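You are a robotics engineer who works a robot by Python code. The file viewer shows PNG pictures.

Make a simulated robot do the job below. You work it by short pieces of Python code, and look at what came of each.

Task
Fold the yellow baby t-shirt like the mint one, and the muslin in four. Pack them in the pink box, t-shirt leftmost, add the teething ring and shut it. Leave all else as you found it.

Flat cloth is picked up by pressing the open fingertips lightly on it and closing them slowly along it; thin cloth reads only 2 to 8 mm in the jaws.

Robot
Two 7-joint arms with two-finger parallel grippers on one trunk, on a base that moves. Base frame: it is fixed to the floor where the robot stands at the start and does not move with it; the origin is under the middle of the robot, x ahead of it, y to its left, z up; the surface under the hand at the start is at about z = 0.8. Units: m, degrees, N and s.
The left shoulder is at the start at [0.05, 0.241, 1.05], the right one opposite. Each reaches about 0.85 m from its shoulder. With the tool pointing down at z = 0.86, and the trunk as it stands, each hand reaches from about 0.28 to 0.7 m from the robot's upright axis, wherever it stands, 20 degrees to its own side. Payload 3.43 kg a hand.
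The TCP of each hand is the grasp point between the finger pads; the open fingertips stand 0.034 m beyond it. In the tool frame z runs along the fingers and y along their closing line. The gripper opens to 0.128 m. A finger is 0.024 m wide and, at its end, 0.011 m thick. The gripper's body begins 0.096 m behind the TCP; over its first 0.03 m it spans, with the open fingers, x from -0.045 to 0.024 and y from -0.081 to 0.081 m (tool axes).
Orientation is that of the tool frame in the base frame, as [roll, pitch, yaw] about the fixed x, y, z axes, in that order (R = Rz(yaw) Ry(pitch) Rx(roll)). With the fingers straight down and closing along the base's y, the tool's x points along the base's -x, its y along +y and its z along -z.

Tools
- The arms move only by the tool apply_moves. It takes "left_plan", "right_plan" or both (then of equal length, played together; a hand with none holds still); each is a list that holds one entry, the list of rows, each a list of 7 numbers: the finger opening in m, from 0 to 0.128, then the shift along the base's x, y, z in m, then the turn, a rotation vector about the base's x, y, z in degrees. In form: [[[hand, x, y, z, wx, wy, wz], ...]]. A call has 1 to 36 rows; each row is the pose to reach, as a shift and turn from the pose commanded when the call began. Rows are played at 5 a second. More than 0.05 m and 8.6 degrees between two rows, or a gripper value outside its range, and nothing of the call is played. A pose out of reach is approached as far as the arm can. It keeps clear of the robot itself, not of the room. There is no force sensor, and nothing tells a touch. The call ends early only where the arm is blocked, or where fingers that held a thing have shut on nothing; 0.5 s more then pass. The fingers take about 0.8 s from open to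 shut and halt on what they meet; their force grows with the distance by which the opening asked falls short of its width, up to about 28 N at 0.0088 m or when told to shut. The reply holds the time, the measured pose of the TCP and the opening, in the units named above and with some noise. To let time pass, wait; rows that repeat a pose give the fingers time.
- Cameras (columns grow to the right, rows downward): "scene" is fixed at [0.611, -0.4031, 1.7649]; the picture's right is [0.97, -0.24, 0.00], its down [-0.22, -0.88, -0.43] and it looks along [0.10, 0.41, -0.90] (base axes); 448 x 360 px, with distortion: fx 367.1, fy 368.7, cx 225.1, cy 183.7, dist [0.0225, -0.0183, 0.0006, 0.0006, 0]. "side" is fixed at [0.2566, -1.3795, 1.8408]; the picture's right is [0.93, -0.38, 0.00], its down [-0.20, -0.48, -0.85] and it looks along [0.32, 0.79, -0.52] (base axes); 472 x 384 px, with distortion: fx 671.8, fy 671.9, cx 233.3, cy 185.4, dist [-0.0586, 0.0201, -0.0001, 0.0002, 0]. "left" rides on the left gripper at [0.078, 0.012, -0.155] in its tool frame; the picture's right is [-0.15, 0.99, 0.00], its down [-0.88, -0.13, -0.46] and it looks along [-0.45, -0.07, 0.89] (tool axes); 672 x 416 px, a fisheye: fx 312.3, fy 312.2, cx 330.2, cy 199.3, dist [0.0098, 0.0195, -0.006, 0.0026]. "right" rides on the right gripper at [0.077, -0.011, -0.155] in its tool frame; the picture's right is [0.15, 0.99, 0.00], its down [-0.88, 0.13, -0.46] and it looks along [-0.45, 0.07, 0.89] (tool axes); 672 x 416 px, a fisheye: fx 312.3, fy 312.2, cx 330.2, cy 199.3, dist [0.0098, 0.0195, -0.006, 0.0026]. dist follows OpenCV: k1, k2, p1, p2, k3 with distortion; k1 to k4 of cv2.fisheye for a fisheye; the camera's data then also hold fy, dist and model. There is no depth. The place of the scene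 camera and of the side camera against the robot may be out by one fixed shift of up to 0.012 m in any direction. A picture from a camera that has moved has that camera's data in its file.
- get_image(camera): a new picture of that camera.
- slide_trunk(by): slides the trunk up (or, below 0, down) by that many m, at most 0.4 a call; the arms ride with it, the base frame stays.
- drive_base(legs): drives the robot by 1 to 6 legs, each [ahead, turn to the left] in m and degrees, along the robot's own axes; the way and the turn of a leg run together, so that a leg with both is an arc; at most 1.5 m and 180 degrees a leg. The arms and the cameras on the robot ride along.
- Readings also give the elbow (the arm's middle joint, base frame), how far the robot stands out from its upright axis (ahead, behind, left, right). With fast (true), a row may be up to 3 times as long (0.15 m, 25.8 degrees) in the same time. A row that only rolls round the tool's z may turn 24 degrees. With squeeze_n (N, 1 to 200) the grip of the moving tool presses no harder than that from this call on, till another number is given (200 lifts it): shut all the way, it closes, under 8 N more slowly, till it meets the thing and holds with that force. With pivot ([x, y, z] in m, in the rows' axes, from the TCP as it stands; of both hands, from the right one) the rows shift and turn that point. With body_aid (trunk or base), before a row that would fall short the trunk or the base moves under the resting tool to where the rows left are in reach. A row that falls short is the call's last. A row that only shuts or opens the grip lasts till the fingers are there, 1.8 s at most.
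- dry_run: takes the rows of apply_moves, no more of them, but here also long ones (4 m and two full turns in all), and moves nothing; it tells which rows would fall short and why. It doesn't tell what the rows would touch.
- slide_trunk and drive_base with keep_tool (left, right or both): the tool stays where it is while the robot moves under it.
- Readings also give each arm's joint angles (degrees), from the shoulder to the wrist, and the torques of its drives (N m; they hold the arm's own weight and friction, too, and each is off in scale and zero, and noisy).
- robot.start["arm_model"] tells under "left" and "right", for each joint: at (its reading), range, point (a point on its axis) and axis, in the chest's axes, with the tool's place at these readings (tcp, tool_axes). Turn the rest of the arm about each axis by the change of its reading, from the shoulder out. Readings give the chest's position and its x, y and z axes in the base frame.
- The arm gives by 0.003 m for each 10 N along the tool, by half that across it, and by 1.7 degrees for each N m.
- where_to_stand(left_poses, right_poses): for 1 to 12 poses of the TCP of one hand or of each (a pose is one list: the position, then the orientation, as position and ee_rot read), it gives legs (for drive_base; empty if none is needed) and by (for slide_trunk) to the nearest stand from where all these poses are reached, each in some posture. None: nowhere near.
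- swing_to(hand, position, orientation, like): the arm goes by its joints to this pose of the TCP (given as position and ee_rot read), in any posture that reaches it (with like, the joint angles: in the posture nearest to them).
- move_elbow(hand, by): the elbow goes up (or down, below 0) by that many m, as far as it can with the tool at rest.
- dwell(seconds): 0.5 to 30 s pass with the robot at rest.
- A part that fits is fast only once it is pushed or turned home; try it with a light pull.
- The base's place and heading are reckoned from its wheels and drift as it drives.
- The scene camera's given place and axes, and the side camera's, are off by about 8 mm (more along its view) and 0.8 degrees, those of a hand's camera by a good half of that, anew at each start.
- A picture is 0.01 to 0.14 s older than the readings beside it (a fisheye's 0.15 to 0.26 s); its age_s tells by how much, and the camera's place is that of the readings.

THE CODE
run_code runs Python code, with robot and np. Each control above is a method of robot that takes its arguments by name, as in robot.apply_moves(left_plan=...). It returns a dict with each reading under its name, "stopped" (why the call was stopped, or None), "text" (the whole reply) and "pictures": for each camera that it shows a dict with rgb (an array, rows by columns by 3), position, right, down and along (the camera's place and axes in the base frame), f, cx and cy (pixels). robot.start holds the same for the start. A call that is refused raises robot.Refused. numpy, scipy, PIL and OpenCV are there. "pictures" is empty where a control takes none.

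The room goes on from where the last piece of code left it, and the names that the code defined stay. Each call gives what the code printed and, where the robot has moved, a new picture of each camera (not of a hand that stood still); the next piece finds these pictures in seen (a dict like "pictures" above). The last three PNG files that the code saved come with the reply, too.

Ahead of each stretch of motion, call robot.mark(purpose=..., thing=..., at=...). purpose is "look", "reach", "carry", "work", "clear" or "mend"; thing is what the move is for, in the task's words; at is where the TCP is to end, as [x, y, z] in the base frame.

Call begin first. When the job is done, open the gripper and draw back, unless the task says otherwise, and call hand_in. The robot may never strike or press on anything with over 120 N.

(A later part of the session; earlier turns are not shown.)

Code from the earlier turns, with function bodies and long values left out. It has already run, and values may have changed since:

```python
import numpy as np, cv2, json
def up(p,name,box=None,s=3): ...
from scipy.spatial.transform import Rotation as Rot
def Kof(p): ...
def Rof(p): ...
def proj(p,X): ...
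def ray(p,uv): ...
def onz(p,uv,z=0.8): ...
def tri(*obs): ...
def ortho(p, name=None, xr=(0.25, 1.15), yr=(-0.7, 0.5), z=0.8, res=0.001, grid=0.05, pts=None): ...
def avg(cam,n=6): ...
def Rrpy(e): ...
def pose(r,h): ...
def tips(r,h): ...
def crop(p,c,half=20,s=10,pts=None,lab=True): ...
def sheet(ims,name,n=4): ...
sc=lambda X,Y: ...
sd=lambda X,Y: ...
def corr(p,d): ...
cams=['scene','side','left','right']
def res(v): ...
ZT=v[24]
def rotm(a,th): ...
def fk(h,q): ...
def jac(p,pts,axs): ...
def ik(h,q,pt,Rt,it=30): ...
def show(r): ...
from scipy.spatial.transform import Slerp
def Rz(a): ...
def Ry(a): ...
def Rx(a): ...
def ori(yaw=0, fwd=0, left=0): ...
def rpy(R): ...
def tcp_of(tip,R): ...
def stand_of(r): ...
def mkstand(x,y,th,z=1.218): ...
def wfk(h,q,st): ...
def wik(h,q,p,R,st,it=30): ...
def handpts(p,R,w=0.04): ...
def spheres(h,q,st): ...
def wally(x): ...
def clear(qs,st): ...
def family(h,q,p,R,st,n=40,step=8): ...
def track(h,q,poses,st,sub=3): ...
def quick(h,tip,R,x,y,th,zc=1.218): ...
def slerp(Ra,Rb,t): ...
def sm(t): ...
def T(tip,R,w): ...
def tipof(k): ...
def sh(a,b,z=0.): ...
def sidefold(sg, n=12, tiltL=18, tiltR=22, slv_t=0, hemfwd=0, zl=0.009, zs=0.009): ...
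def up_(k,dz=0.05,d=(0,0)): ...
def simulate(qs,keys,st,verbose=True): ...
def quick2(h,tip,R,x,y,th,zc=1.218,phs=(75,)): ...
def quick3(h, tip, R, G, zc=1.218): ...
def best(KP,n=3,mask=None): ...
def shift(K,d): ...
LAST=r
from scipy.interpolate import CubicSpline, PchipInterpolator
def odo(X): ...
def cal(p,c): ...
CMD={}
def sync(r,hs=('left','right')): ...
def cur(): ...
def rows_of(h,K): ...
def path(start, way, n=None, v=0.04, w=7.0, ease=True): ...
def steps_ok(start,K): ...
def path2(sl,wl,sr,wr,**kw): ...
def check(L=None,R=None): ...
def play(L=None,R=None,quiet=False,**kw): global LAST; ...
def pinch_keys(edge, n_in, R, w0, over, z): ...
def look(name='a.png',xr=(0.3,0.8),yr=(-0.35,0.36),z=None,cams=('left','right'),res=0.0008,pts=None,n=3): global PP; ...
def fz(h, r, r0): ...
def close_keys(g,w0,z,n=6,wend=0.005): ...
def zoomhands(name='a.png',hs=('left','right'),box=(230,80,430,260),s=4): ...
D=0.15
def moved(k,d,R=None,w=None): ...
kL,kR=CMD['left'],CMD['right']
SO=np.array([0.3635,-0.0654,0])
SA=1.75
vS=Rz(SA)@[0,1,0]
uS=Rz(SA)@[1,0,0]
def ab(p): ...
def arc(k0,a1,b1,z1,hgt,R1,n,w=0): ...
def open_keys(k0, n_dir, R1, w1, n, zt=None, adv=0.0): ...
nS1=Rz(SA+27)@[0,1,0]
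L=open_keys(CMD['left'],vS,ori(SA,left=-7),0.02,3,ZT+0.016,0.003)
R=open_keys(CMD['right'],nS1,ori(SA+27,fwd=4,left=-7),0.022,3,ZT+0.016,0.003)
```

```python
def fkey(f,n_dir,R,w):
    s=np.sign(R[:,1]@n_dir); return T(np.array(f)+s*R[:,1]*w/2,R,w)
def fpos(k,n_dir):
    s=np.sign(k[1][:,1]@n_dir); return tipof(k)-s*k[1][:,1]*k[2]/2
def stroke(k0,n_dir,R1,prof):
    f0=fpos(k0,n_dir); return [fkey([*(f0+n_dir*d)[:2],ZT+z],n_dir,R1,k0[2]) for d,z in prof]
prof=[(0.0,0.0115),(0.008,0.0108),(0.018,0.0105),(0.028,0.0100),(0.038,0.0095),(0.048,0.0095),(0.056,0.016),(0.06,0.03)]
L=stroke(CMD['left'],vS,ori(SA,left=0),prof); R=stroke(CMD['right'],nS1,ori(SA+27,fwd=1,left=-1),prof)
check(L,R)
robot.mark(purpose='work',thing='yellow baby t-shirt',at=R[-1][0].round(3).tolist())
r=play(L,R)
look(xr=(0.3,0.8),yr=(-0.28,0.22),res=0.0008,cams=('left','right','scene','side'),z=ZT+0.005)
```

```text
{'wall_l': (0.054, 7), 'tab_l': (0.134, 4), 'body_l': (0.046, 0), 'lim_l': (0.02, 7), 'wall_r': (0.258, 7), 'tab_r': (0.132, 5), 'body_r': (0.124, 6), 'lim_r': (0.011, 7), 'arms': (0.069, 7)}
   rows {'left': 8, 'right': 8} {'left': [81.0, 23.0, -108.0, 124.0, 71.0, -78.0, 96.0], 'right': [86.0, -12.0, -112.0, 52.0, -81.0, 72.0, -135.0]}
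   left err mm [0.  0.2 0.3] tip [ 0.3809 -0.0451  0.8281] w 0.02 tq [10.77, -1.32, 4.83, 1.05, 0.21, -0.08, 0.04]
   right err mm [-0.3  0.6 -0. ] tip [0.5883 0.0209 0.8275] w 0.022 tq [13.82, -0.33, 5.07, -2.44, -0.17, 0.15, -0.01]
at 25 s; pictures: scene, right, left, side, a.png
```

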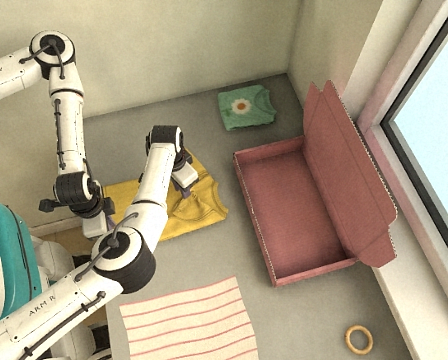

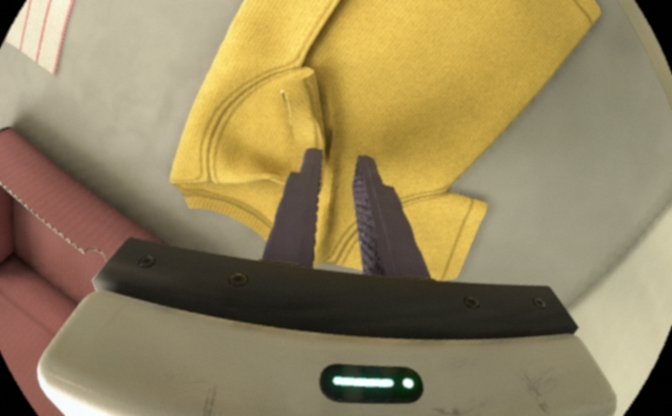

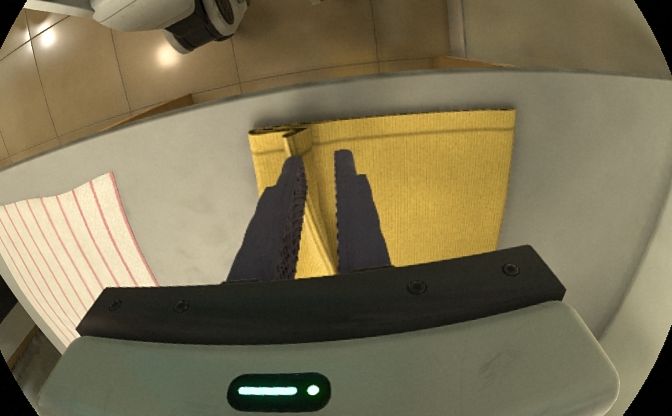

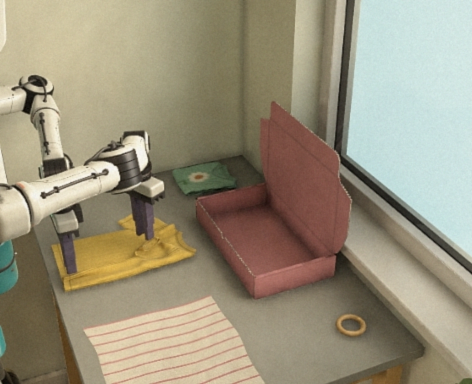

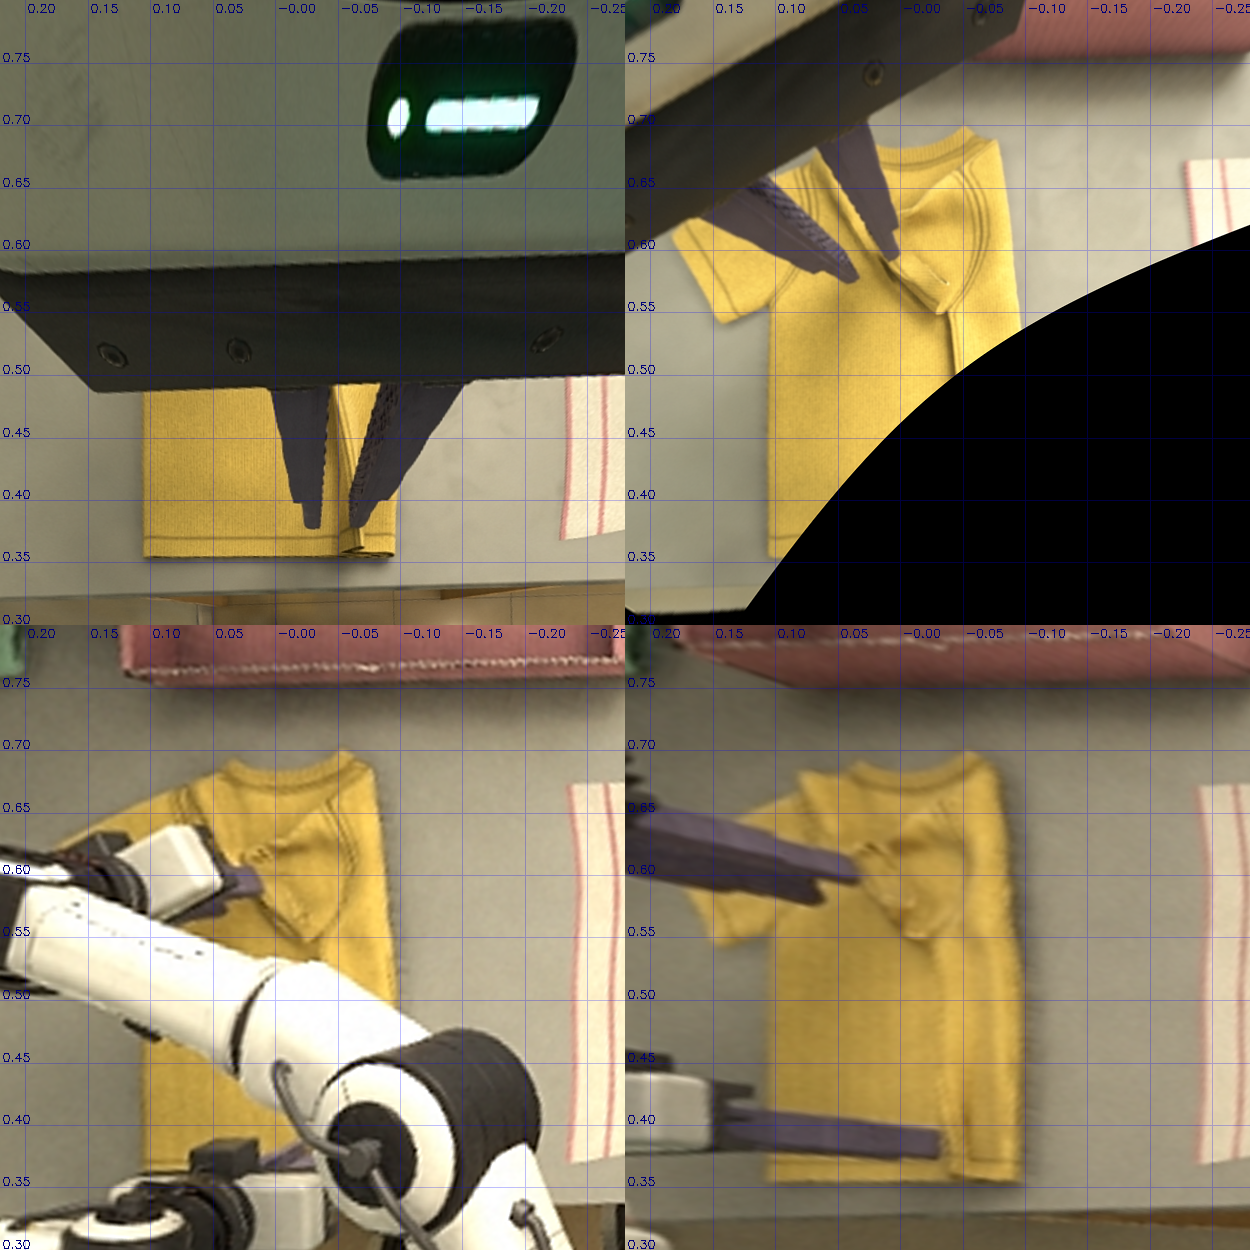

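```python
zoomhands('a.png',box=(210,50,430,280))
up(avg('scene',10),'b.png',box=(90,130,250,270),s=8)
up(avg('side',10),'c.png',box=(40,195,210,305),s=8)
```

```text
at 25 s; pictures: a.png, b.png, c.png
```

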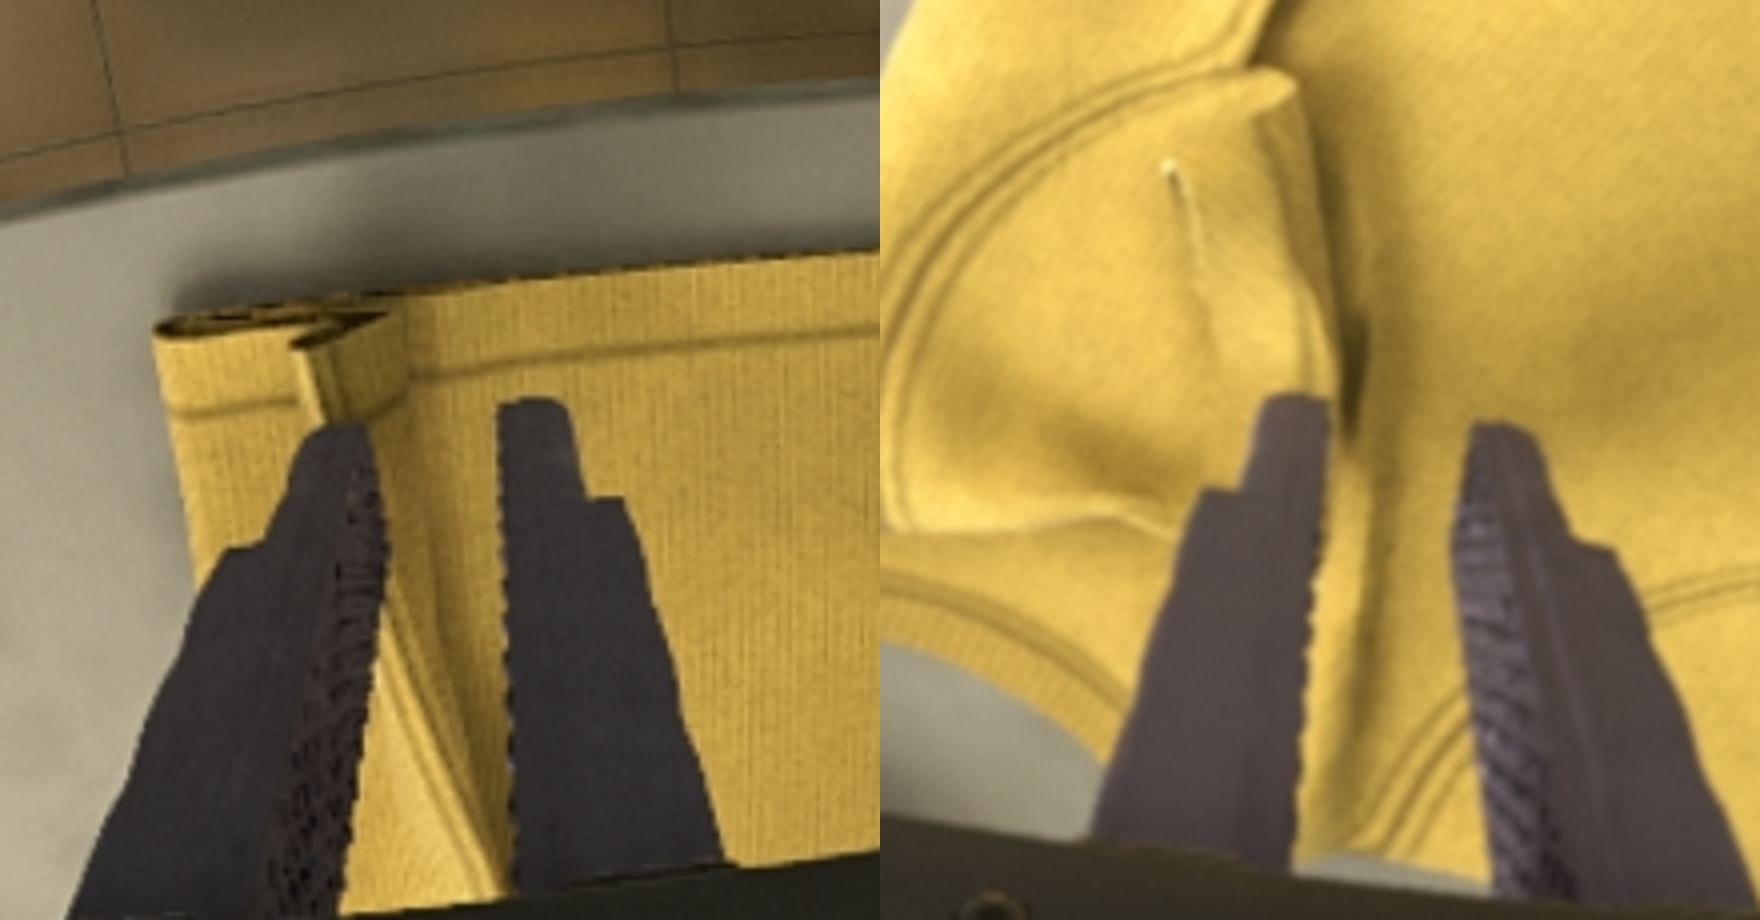

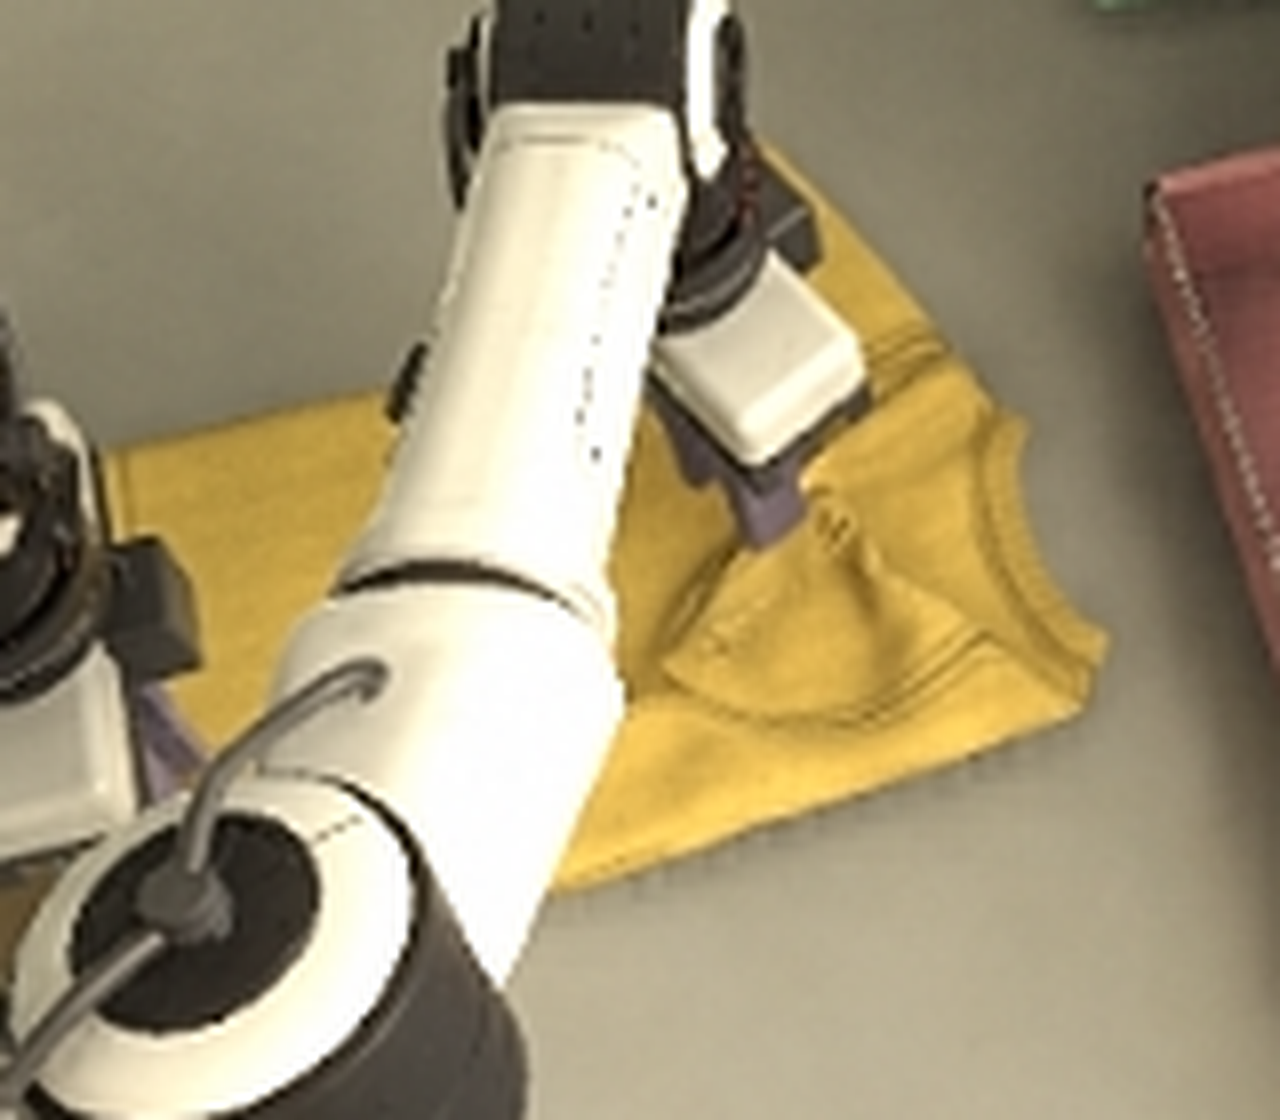

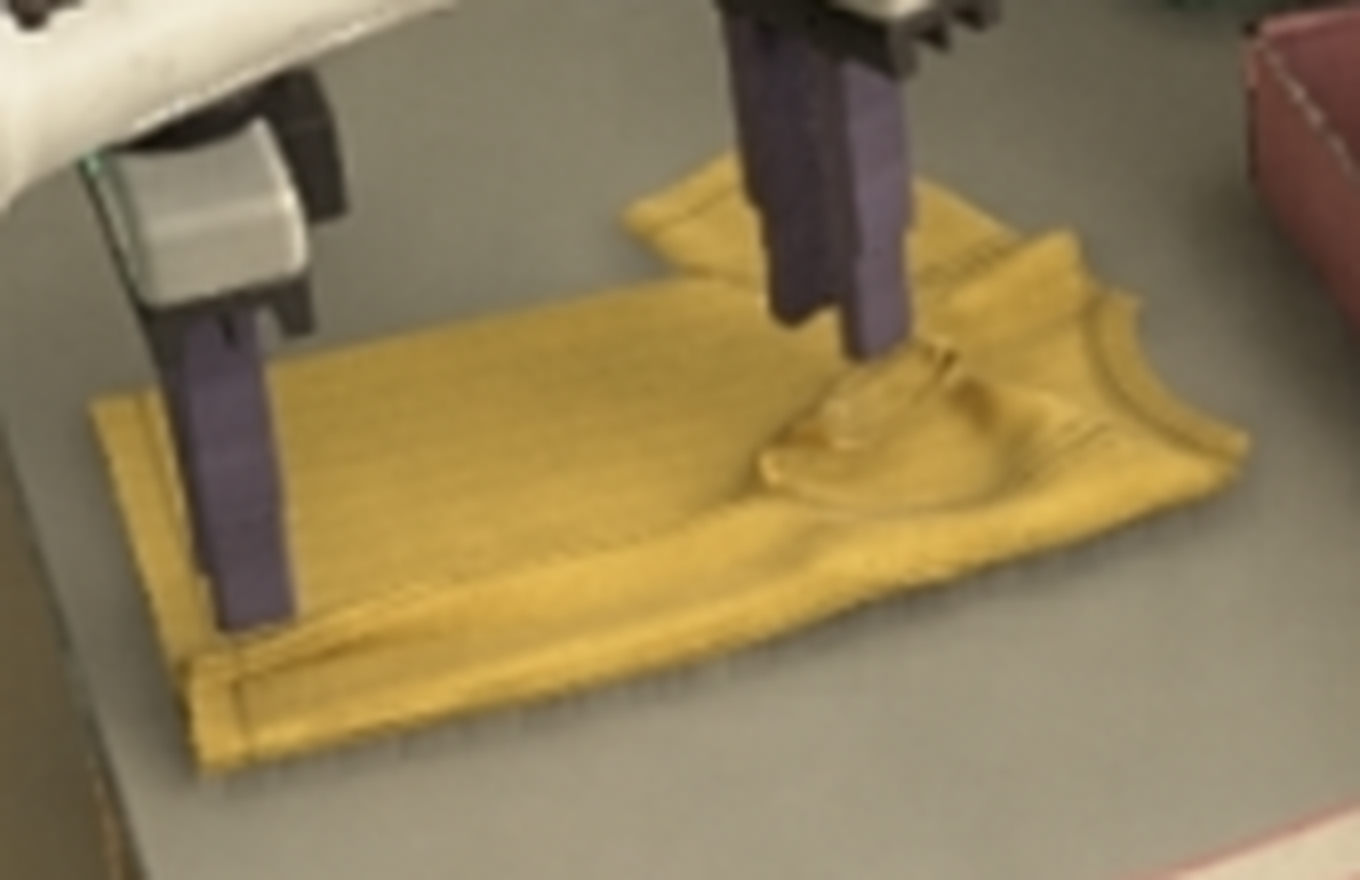

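```python
PP={c:cal(avg(c,3),c) for c in cams}
print('cuff corner',tri((PP['right'],(282,91.3)),(PP['side'],(145,250.6)),(PP['scene'],(180.3,211))))
print('cuff crease bottom',tri((PP['right'],(312.5,69)),(PP['side'],(135,253)),(PP['scene'],(173,212.7))))
print('hem hook top',tri((PP['left'],(283,136.5)),(PP['side'],(63.5,277.2))))
print('hem fold',tri((PP['left'],(248.5,132)),(PP['side'],(64.8,290.5))))
print('pleat',tri((PP['scene'],(210,174.8)),(PP['side'],(173.5,223.6))))
print(fpos(CMD['left'],vS),fpos(CMD['right'],nS1))
for uv in [(293,141),(300,120),(318,135),(320,150)]: print(uv,onz(PP['right'],uv,ZT+0.02).round(3))
print(onz(PP['left'],(311,127),ZT+0.006))
```

```text
cuff corner (array([ 0.5702, -0.0353,  0.822 ]), [0.0014, 0.0015, 0.0019])
cuff crease bottom (array([ 0.5477, -0.0298,  0.8157]), [0.0004, 0.0012, 0.0016])
hem hook top (array([ 0.3591, -0.0666,  0.822 ]), [0.0013, 0.0013])
hem fold (array([ 0.3559, -0.0942,  0.804 ]), [0.0001, 0.0001])
pleat (array([0.6758, 0.0561, 0.8188]), [0.001, 0.001])
[ 0.38120149 -0.05523244  0.82779653] [0.59376682 0.01068301 0.82779653]
(293, 141) [[ 0.593 -0.012  0.818]]
(300, 120) [[ 0.579 -0.016  0.818]]
(318, 135) [[ 0.58  -0.001  0.818]]
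(320, 150) [[0.587 0.006 0.818]]
[[ 0.35821269 -0.04952046  0.80379653]]
at 25 s; pictures: none, as the robot has not moved
```

```python
def tipover(k0,start,n_dir,R1,z,dist,w=0.05):
    s=np.array([start[0],start[1],0.])
    way=[fkey(s-n_dir*0.002+[0,0,0.832],n_dir,R1,w)]
    K=path(k0,way,n=3)
    for d,zz in [(0,z+0.004),(0.002,z),(dist*0.3,z),(dist*0.6,z-0.001),(dist*0.9,z-0.002),(dist*1.1,z+0.002),(dist*1.25,z+0.025)]: K.append(fkey(s+n_dir*d+[0,0,zz],n_dir,R1,w))
    return K
L=tipover(CMD['left'],(0.376,-0.078),vS,ori(SA,left=3),0.8140,0.048)
R=tipover(CMD['right'],(0.586,-0.037),nS1,ori(SA+27,fwd=-2,left=4),0.8170,0.05)
check(L,R)
robot.mark(purpose='mend',thing='yellow baby t-shirt',at=R[-1][0].round(3).tolist())
r=play(L,R)
look(xr=(0.3,0.8),yr=(-0.24,0.26),res=0.0008,cams=('left','right','scene','side'),z=ZT+0.005)
up(avg('side',10),'c.png',box=(40,195,210,305),s=8)
```

```text
{'wall_l': (0.018, 9), 'tab_l': (0.137, 7), 'body_l': (0.046, 2), 'lim_l': (0.014, 9), 'wall_r': (0.25, 9), 'tab_r': (0.14, 7), 'body_r': (0.134, 9), 'lim_r': (0.014, 9), 'arms': (0.038, 9)}
   rows {'left': 10, 'right': 10} {'left': [85.0, 31.0, -110.0, 130.0, 72.0, -79.0, 94.0], 'right': [88.0, -9.0, -109.0, 63.0, -81.0, 69.0, -128.0]}
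   left err mm [-0.   0.8 -0.1] tip [0.3733 0.0077 0.8402] w 0.0499 tq [10.57, -0.65, 4.27, 0.45, 0.19, -0.11, 0.0]
   right err mm [-0.1 -0.1 -0.1] tip [0.5438 0.0396 0.8438] w 0.05 tq [12.99, -0.29, 5.9, -2.01, -0.02, -0.02, 0.06]
at 28 s; pictures: scene, right, left, side, a.png, c.png
```

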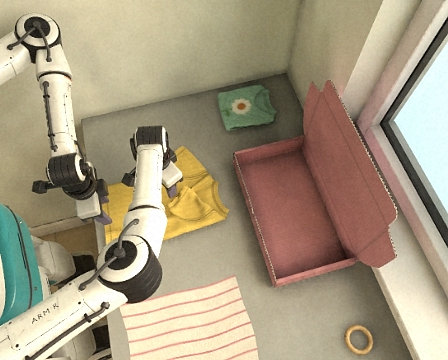

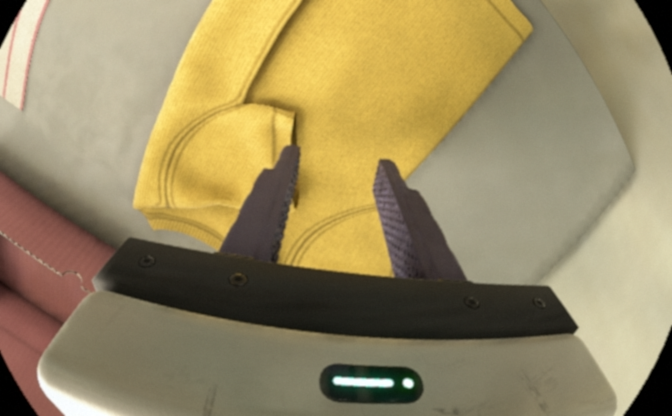

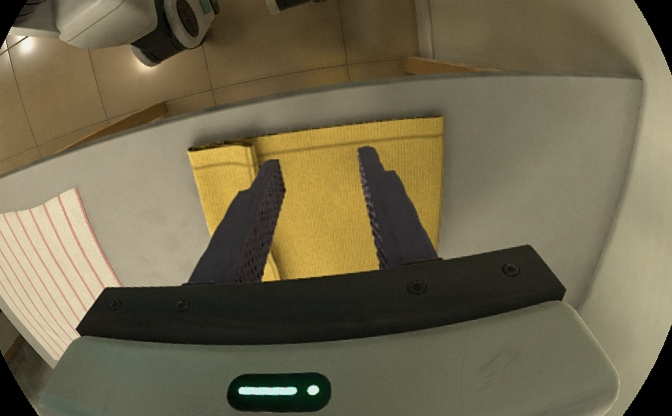

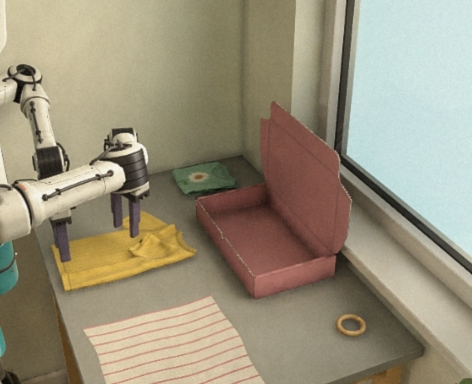

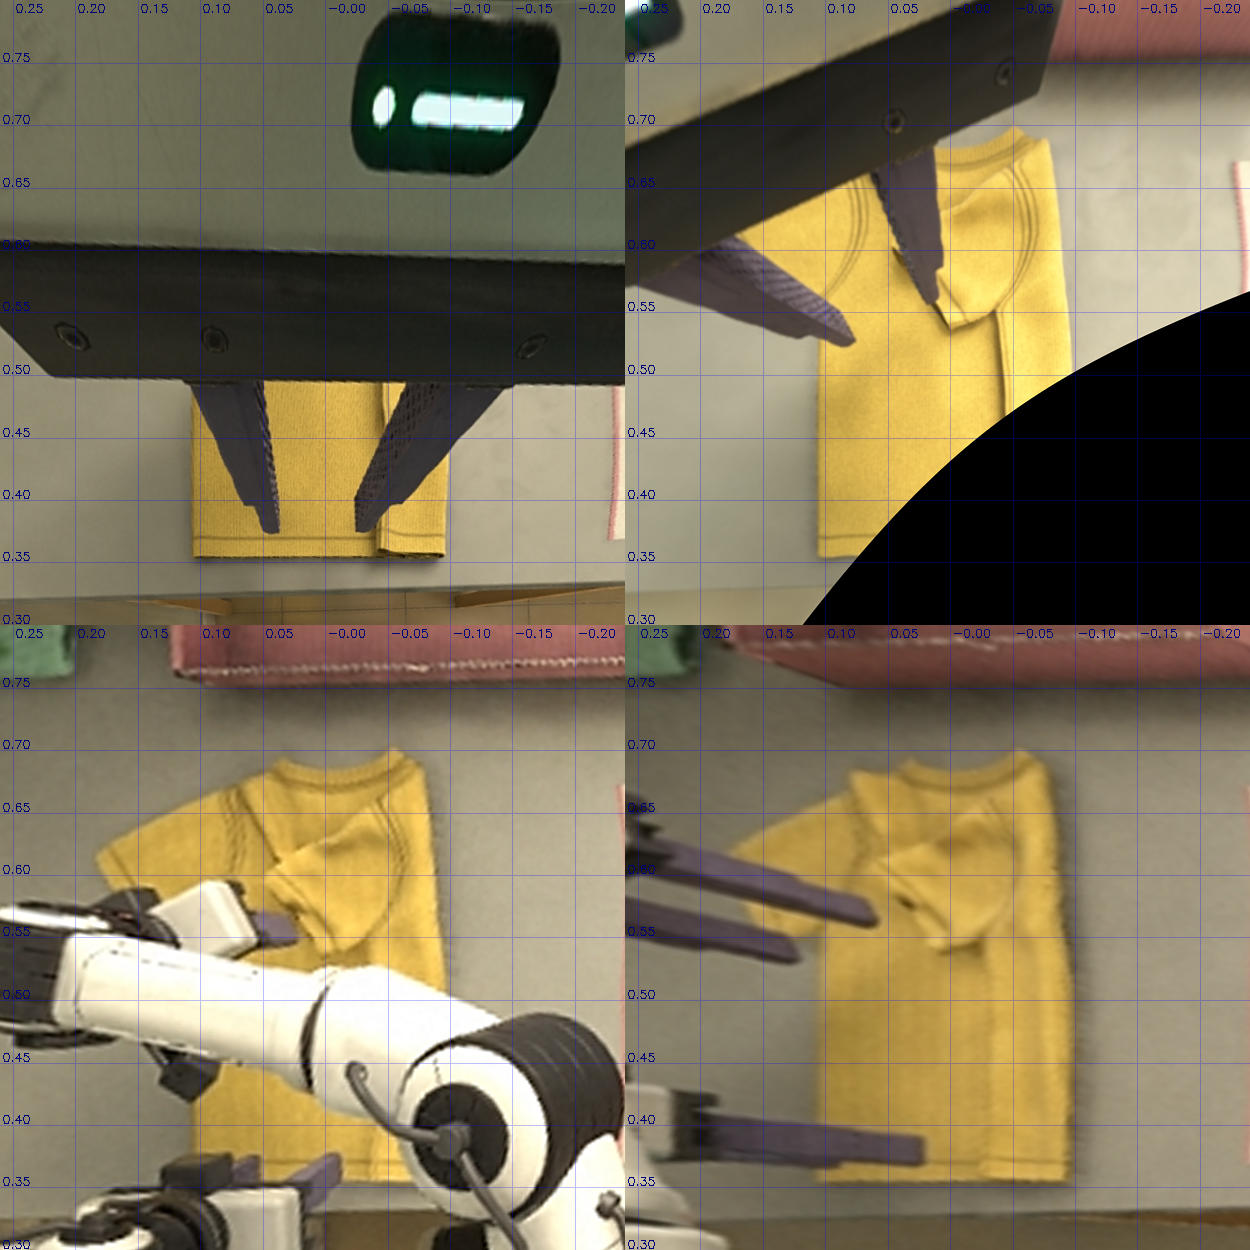

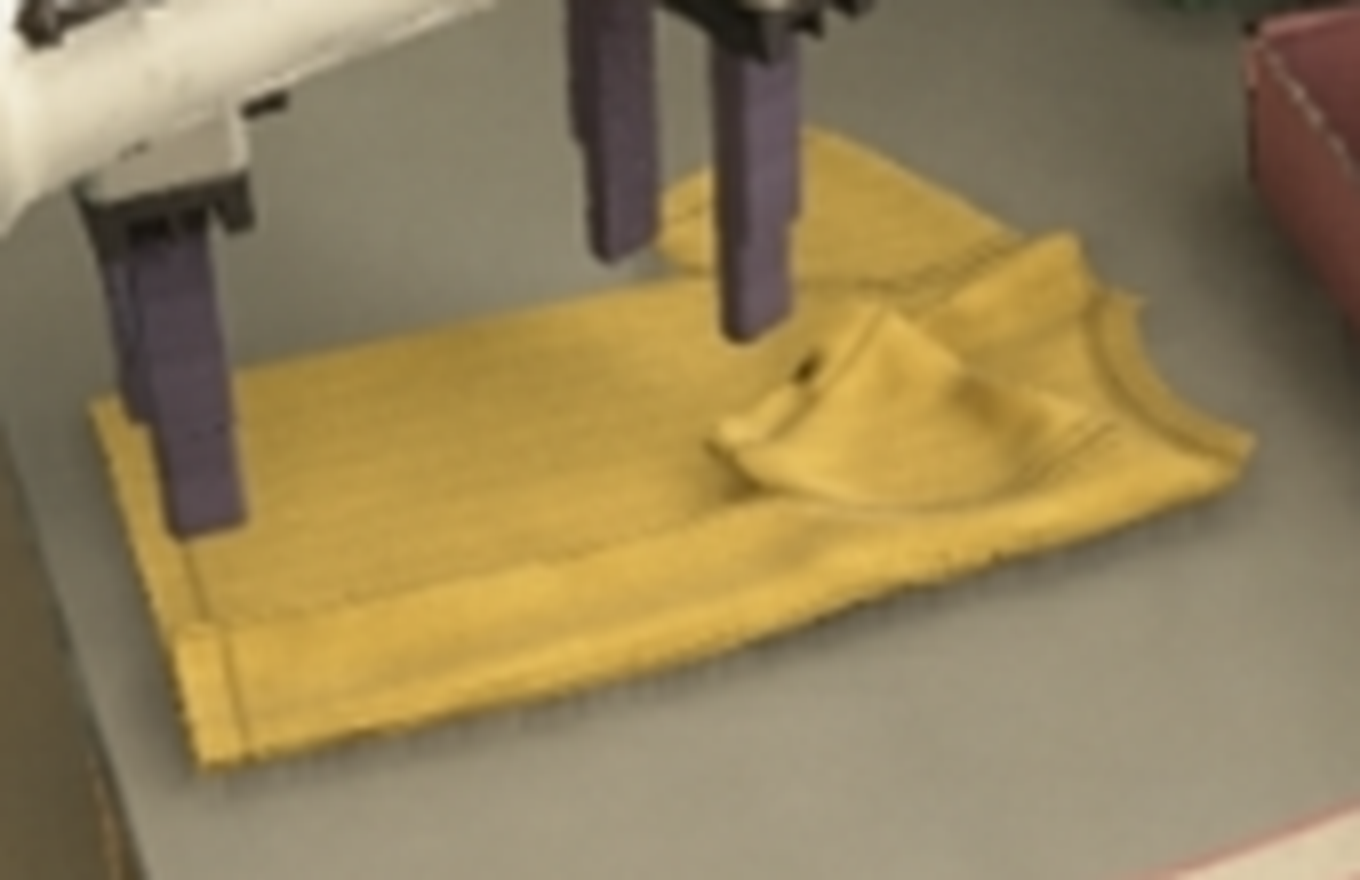

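```python
Rm=ori(35,fwd=9.8,left=6.9); c0=np.array([0.668,0.003,0]); dd=np.array([0.018,-0.021,0])
R=path(CMD['right'],[T([0.63,0.015,0.848],Rm,0.03),T(c0+[0,0,0.815],Rm,0.016)])+[T(c0+[0,0,0.806],Rm,0.016),T(c0+[0,0,0.8034],Rm,0.016)]
R+=[T(c0+dd*s+[0,0,0.8034],Rm,0.016) for s in(0.15,0.45,0.75,1.0)]+[T(c0+dd+[0,0,0.812],Rm,0.016),T(c0+dd+[-0.01,-0.012,0.84],Rm,0.016)]
check(R=R)
robot.mark(purpose='mend',thing='yellow baby t-shirt',at=R[-1][0].round(3).tolist())
r=play(R=R)
look(xr=(0.3,0.8),yr=(-0.24,0.26),res=0.0008,cams=('left','right','scene','side'),z=ZT+0.005)
```

```text
{'wall_l': (0.017, 0), 'tab_l': (0.164, 0), 'body_l': (0.057, 0), 'lim_l': (0.014, 0), 'wall_r': (0.262, 0), 'tab_r': (0.124, 6), 'body_r': (0.14, 0), 'lim_r': (0.016, 0), 'arms': (0.06, 0)}
   rows {'right': 12} {'right': [89.0, 3.0, -111.0, 63.0, -89.0, 61.0, -143.0]}
   right err mm [-0.6  0.5 -0.4] tip [ 0.6754 -0.0295  0.8397] w 0.016 tq [14.95, 0.24, 6.04, -2.47, -0.2, -0.01, 0.05]
at 30 s; pictures: scene, right, side, a.png
```

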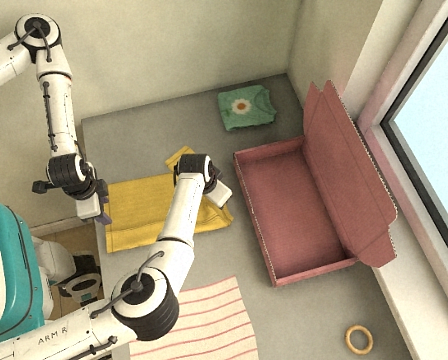

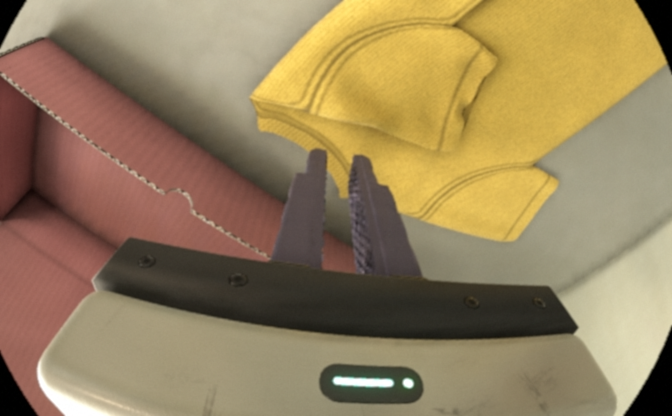

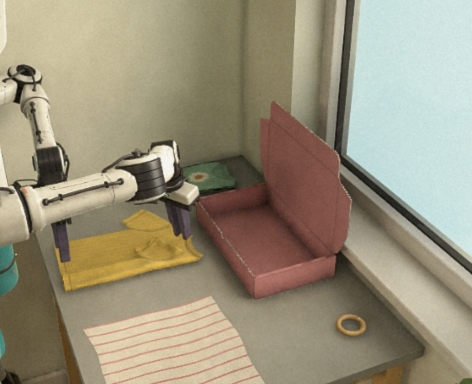

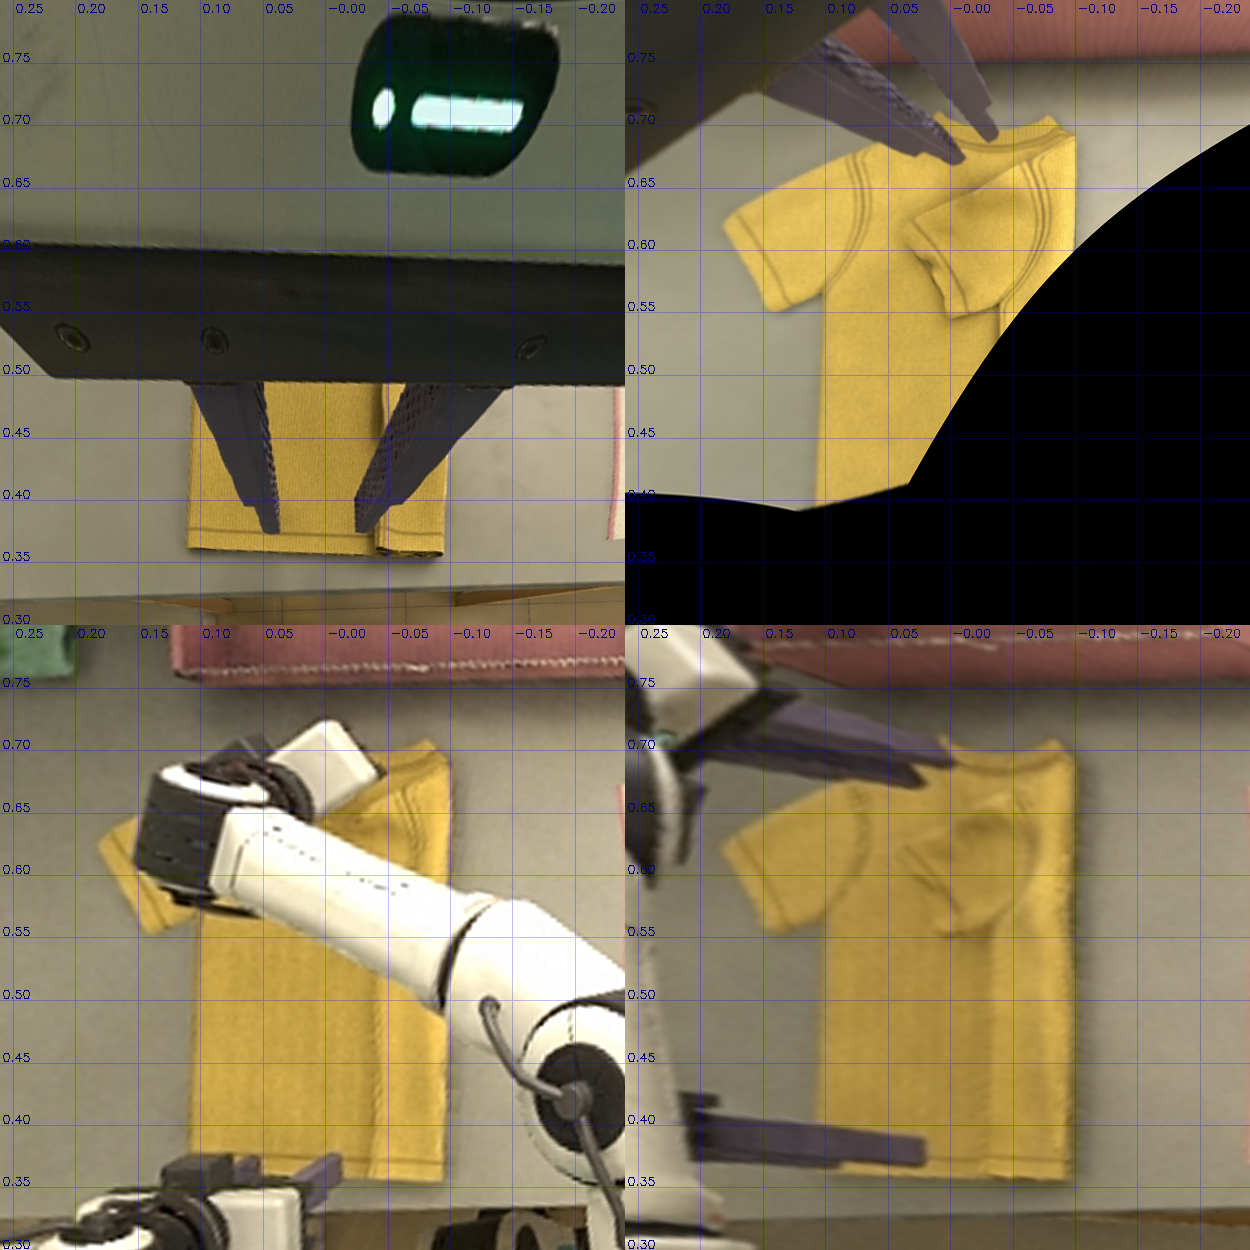

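```python
SO=np.array([0.358,-0.0245,0]); SA=-1.6; vS=Rz(SA)@[0,1,0]; uS=Rz(SA)@[1,0,0]
W0=0.023
nL=Rz(SA)@[0.538,-0.843,0]
gS=pinch_keys(sh(0.236,0.1995),nL,ori(SA+32.5),W0+0.002,0.005,ZT)
def plan_left(Rh,Rh1):
    gH=pinch_keys(sh(0.017,0.1345),-vS,Rh,W0,0.005,ZT)
    wl=[T([0.43,-0.01,0.865],ori(5),0.04),T([0.54,0.03,0.87],ori(15),0.03),T([0.595,0.12,0.85],ori(28),W0+0.002),gS(W0+0.002,ZT+0.03),gS(W0+0.002,ZT+0.012)]
    wr=[T([0.62,-0.17,0.87],ori(20,fwd=5),0.02),T([0.46,-0.17,0.87],ori(8),W0),T([0.385,-0.05,0.86],Rh,W0),gH(W0,ZT+0.035),gH(W0,ZT+0.012)]
    L=[];R=[]
    return gH,wl,wr
def timed(start,way,ts,n):
    # pchip through keys at given row numbers
    K=[start]+list(way); s=np.r_[0,ts]; f=PchipInterpolator(s,np.array([tipof(k) for k in K])); sl=Slerp(s,Rot.from_matrix([k[1] for k in K]))
    return [T(f(min(x,s[-1])),sl(min(x,s[-1])).as_matrix(),float(np.interp(x,s,[k[2] for k in K]))) for x in range(1,n+1)]
for Rh in [ori(SA),ori(SA,fwd=-10),ori(SA,fwd=10)]:
    gH,wl,wr=plan_left(Rh,None)
    L=timed(CMD['left'],wl,[5,9,13,15,18],18); R=timed(CMD['right'],wr,[4,9,13,17,18],18)
    kL=gS(0,0.802); kR=gH(0,0.802)
    L2=arc(kL,0.2495,-0.0124,0.027,0.085,ori(SA-27,fwd=8,left=16),12); R2=arc(kR,0.017,0.0495,0.017,0.034,ori(SA,left=18),12)
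    print(steps_ok(CMD['left'],L),steps_ok(CMD['right'],R))
    Q,m=simulate(cur(),{'left':L+L2,'right':R+R2},stand_of(LAST))
    print([round(float(wfk('left',q,stand_of(LAST))[2][3][1]),2) for q in Q['left']]); print(Q['right'][17].round(0),Q['left'][-1].round(0))
```

```text
True False
   {'wall_l': (0.008, 13), 'tab_l': (0.126, 29), 'body_l': (0.06, 0), 'lim_l': (0.015, 0), 'wall_r': (0.184, 17), 'tab_r': (0.115, 29), 'body_r': (0.053, 29), 'lim_r': (-0.003, 17), 'arms': (-0.004, 6)}
[0.28, 0.28, 0.28, 0.28, 0.28, 0.28, 0.27, 0.27, 0.27, 0.28, 0.28, 0.29, 0.29, 0.29, 0.29, 0.29, 0.29, 0.29, 0.28, 0.28, 0.27, 0.26, 0.24, 0.22, 0.2, 0.18, 0.16, 0.14, 0.13, 0.13]
[  85.  -26. -112.   71.  -87.   69.  -71.] [  86.   -1. -110.   72.   78.  -81.   39.]
True False
   {'wall_l': (0.008, 13), 'tab_l': (0.126, 29), 'body_l': (0.06, 0), 'lim_l': (0.015, 0), 'wall_r': (0.185, 17), 'tab_r': (0.115, 29), 'body_r': (0.053, 29), 'lim_r': (-0.001, 17), 'arms': (-0.004, 6)}
[0.28, 0.28, 0.28, 0.28, 0.28, 0.28, 0.27, 0.27, 0.27, 0.28, 0.28, 0.29, 0.29, 0.29, 0.29, 0.29, 0.29, 0.29, 0.28, 0.28, 0.27, 0.26, 0.24, 0.22, 0.2, 0.18, 0.16, 0.14, 0.13, 0.13]
[  82.  -24. -111.   64.  -78.   70.  -83.] [  86.   -1. -110.   72.   78.  -81.   39.]
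True False
   {'wall_l': (0.008, 13), 'tab_l': (0.126, 29), 'body_l': (0.06, 0), 'lim_l': (0.015, 0), 'wall_r': (0.183, 17), 'tab_r': (0.115, 29), 'body_r': (0.027, 12), 'lim_r': (-0.007, 17), 'arms': (-0.004, 6)}
[0.28, 0.28, 0.28, 0.28, 0.28, 0.28, 0.27, 0.27, 0.27, 0.28, 0.28, 0.29, 0.29, 0.29, 0.29, 0.29, 0.29, 0.29, 0.28, 0.28, 0.27, 0.26, 0.24, 0.22, 0.2, 0.18, 0.16, 0.14, 0.13, 0.13]
[  87.  -30. -115.   75.  -96.   72.  -60.] [  86.   -1. -110.   72.   78.  -81.   39.]
at 30 s; pictures: none, as the robot has not moved
```

```python
def keep_turn(qs,st0,dth,adv=0,n=8):
    th0=np.degrees(np.arctan2(st0[1][1,0],st0[1][0,0])); P_={h:wfk(h,qs[h],st0)[:2] for h in qs}; qs=dict(qs); c=st0[0].copy()
    for k in range(1,n+1):
        th=th0+dth*k/n; c=c+Rz(th-dth/n/2)@[adv/n,0,0]; st=(c,Rz(th))
        for h in qs: qs[h],_=wik(h,qs[h],*P_[h],st)
    return qs,st
gH=pinch_keys(sh(0.017,0.1345),-vS,ori(SA),W0,0.005,ZT)
wl=[T([0.42,-0.005,0.86],ori(5),0.04),T([0.54,0.04,0.87],ori(15),0.03),T([0.595,0.125,0.85],ori(28),W0+0.002),gS(W0+0.002,ZT+0.03),gS(W0+0.002,ZT+0.012)]
wr=[T([0.62,-0.185,0.865],ori(20,fwd=5),0.02),T([0.48,-0.2,0.87],ori(8),W0),T([0.392,-0.07,0.86],ori(SA),W0),gH(W0,ZT+0.035),gH(W0,ZT+0.012)]
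L=timed(CMD['left'],wl,[5,10,14,17,20],20); R=timed(CMD['right'],wr,[4,8,13,18,20],20)
print(steps_ok(CMD['left'],L),steps_ok(CMD['right'],R))
L2=arc(gS(0,0.802),0.2495,-0.0124,0.027,0.085,ori(SA-27,fwd=7,left=12),12); R2=arc(gH(0,0.802),0.017,0.0495,0.017,0.034,ori(SA,left=15),12)
for dth,adv in [(7,0),(9,0),(11,0),(9,-0.015),(7,-0.02)]:
    qs,st=keep_turn(cur(),stand_of(LAST),dth,adv); print(dth,adv,qs['left'].round(0),qs['right'].round(0))
    Q,m=simulate(qs,{'left':L+L2,'right':R+R2},st); print(Q['right'][19].round(0),Q['left'][-1].round(0))
```

```text
True False
7 0 [  85.   24. -108.  124.   75.  -79.   88.] [  92.   13. -115.   74.  -90.   58. -135.]
   {'wall_l': (0.021, 0), 'tab_l': (0.134, 31), 'body_l': (0.07, 0), 'lim_l': (0.015, 31), 'wall_r': (0.184, 18), 'tab_r': (0.121, 31), 'body_r': (0.064, 11), 'lim_r': (0.005, 19), 'arms': (0.028, 6)}
[  85.  -18. -112.   77.  -90.   69.  -65.] [  84.   -8. -108.   64.   79.  -78.   30.]
9 0 [  85.   21. -108.  123.   75.  -79.   86.] [  93.   16. -116.   77.  -91.   58. -133.]
   {'wall_l': (0.022, 0), 'tab_l': (0.134, 31), 'body_l': (0.073, 0), 'lim_l': (0.012, 31), 'wall_r': (0.184, 18), 'tab_r': (0.121, 31), 'body_r': (0.063, 11), 'lim_r': (0.007, 19), 'arms': (0.028, 6)}
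[  86.  -16. -111.   79.  -91.   69.  -63.] [  84.  -11. -108.   61.   79.  -78.   28.]
11 0 [  85.   19. -107.  121.   76.  -79.   85.] [  93.   19. -116.   79.  -92.   57. -131.]
   {'wall_l': (0.024, 0), 'tab_l': (0.134, 31), 'body_l': (0.075, 0), 'lim_l': (0.009, 31), 'wall_r': (0.184, 18), 'tab_r': (0.121, 31), 'body_r': (0.063, 11), 'lim_r': (0.009, 19), 'arms': (0.025, 31)}
[  86.  -14. -111.   81.  -91.   69.  -61.] [  83.  -14. -108.   58.   80.  -78.   26.]
9 -0.015 [  86.   22. -107.  120.   76.  -79.   83.] [  92.   15. -115.   72.  -89.   58. -137.]
   {'wall_l': (0.025, 0), 'tab_l': (0.134, 31), 'body_l': (0.087, 0), 'lim_l': (0.01, 31), 'wall_r': (0.184, 18), 'tab_r': (0.121, 31), 'body_r': (0.078, 11), 'lim_r': (0.007, 19), 'arms': (0.025, 31)}
[  86.  -16. -112.   77.  -89.   69.  -66.] [  83.  -13. -108.   56.   80.  -78.   24.]
7 -0.02 [  86.   24. -108.  121.   76.  -79.   84.] [  91.   12. -114.   68.  -88.   59. -140.]
   {'wall_l': (0.025, 0), 'tab_l': (0.134, 31), 'body_l': (0.09, 0), 'lim_l': (0.013, 31), 'wall_r': (0.184, 18), 'tab_r': (0.121, 31), 'body_r': (0.084, 11), 'lim_r': (0.005, 19), 'arms': (0.028, 6)}
[  85.  -18. -112.   74.  -89.   69.  -69.] [  84.  -10. -108.   58.   80.  -78.   25.]
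at 30 s; pictures: none, as the robot has not moved
```

```python
robot.mark(purpose='reach',thing='yellow baby t-shirt',at=gS(W0,0.802)[0].round(3).tolist())
r=robot.drive_base(legs=[[0,11]],keep_tool='both'); LAST=r; show(r); sync(r)
L=timed(CMD['left'],wl,[5,10,14,18,21],21); R=timed(CMD['right'],wr,[4,9,14,19,21],21)
Q,m=check(L,R)
if m['wall_l'][0]>0.012 and m['arms'][0]>0.015 and m['lim_r'][0]>0.004:
    r=play(L,R); show(r)
    fp=list(tips(r,'left'))+list(tips(r,'right'))
    look(xr=(0.3,0.75),yr=(-0.13,0.22),res=0.0005,pts=fp)
```

```text
t 33.0 stopped None base [0.1139, -0.1498, 21.8] chest [0.1134, -0.1521, 1.2189] out [0.59, 0.28, 0.39, 0.4]
  left [0.3728, 0.0069, 0.874] [176.7, 0.1, -177.8] w 0.0499 q [85.2, 19.1, -107.9, 120.9, 75.3, -79.1, 84.8] elb [0.316, 0.278, 1.188] tq [11.33, 0.18, 4.51, 0.78, 0.01, -0.08, 0.04]
  right [0.6693, -0.0306, 0.873] [-180.0, 12.3, -144.4] w 0.016 q [92.5, 19.3, -115.9, 79.1, -92.5, 57.5, -131.4] elb [0.558, -0.326, 1.223] tq [14.56, -0.19, 6.18, -2.02, -0.24, 0.03, 0.06]
Traceback (most recent call last):
  File "code35", line 5, in <module>
    Q,m=check(L,R)
        ~~~~~^^^^^
  File "code21", line 47, in check
    for h,K in keys.items(): assert steps_ok(CMD[h],K),('step',h)
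                                    ~~~~~~~~^^^^^^^^^^
AssertionError: ('step', 'right')
at 33 s; pictures: scene, right, side
```

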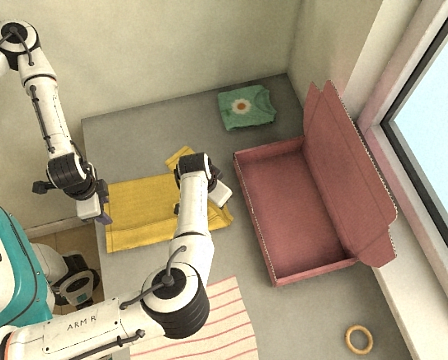

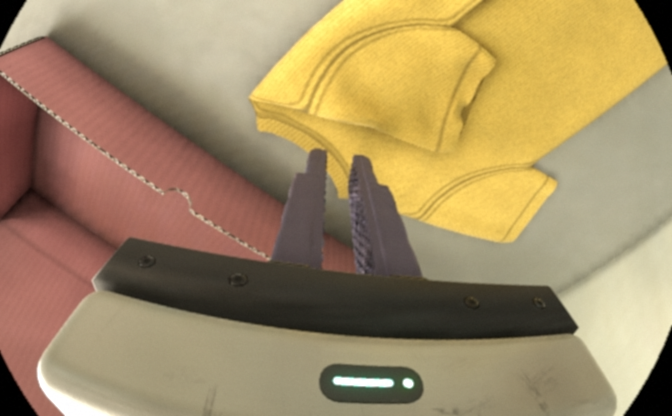

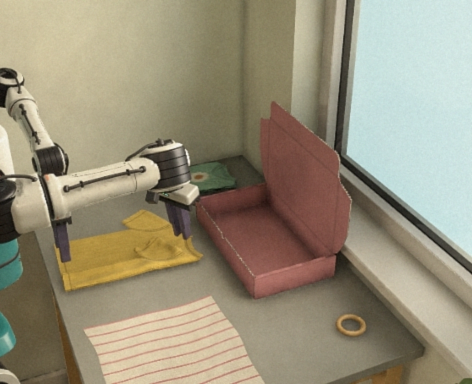

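```python
L=timed(CMD['left'],wl,[6,11,15,18,21],21); R=timed(CMD['right'],wr,[5,9,14,19,21],21)
Q,m=check(L,R)
if m['wall_l'][0]>0.012 and m['arms'][0]>0.015 and m['lim_r'][0]>0.004:
    r=play(L,R); show(r)
    fp=list(tips(r,'left'))+list(tips(r,'right'))
    look(xr=(0.3,0.75),yr=(-0.13,0.22),res=0.0005,pts=fp)
```

```text
{'wall_l': (0.024, 0), 'tab_l': (0.136, 20), 'body_l': (0.073, 0), 'lim_l': (0.023, 0), 'wall_r': (0.184, 20), 'tab_r': (0.136, 20), 'body_r': (0.062, 11), 'lim_r': (0.01, 20), 'arms': (0.029, 7)}
   rows {'left': 21, 'right': 21} {'left': [80.0, 12.0, -100.0, 55.0, 89.0, -74.0, 53.0], 'right': [85.0, -13.0, -111.0, 81.0, -92.0, 70.0, -61.0]}
   left err mm [ 0.1 -0.1  0. ] tip [0.6087 0.1531 0.8098] w 0.0248 tq [17.0, -0.27, 4.31, -0.04, 0.06, 0.02, 0.05]
   right err mm [-0.1  0.8 -0.3] tip [0.3781 0.0938 0.8095] w 0.0221 tq [10.85, -0.8, 6.29, -0.65, -0.23, -0.05, 0.17]
t 37.6 stopped None base [0.1139, -0.1498, 21.8] chest [0.1134, -0.152, 1.2181] out [0.62, 0.28, 0.36, 0.3]
  left [0.6086, 0.1532, 0.8438] [-179.8, 0.1, -149.4] w 0.0248 q [79.7, 12.3, -99.6, 55.5, 88.2, -74.4, 53.1] elb [0.333, 0.246, 1.16] tq [17.0, -0.27, 4.31, -0.04, 0.06, 0.02, 0.05]
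  right [0.3782, 0.0938, 0.8435] [180.0, -0.1, 178.4] w 0.0221 q [84.7, -13.3, -110.9, 81.1, -92.1, 69.8, -61.0] elb [0.491, -0.165, 1.184] tq [10.85, -0.8, 6.29, -0.65, -0.23, -0.05, 0.17]
at 38 s; pictures: scene, right, left, side, a.png
```

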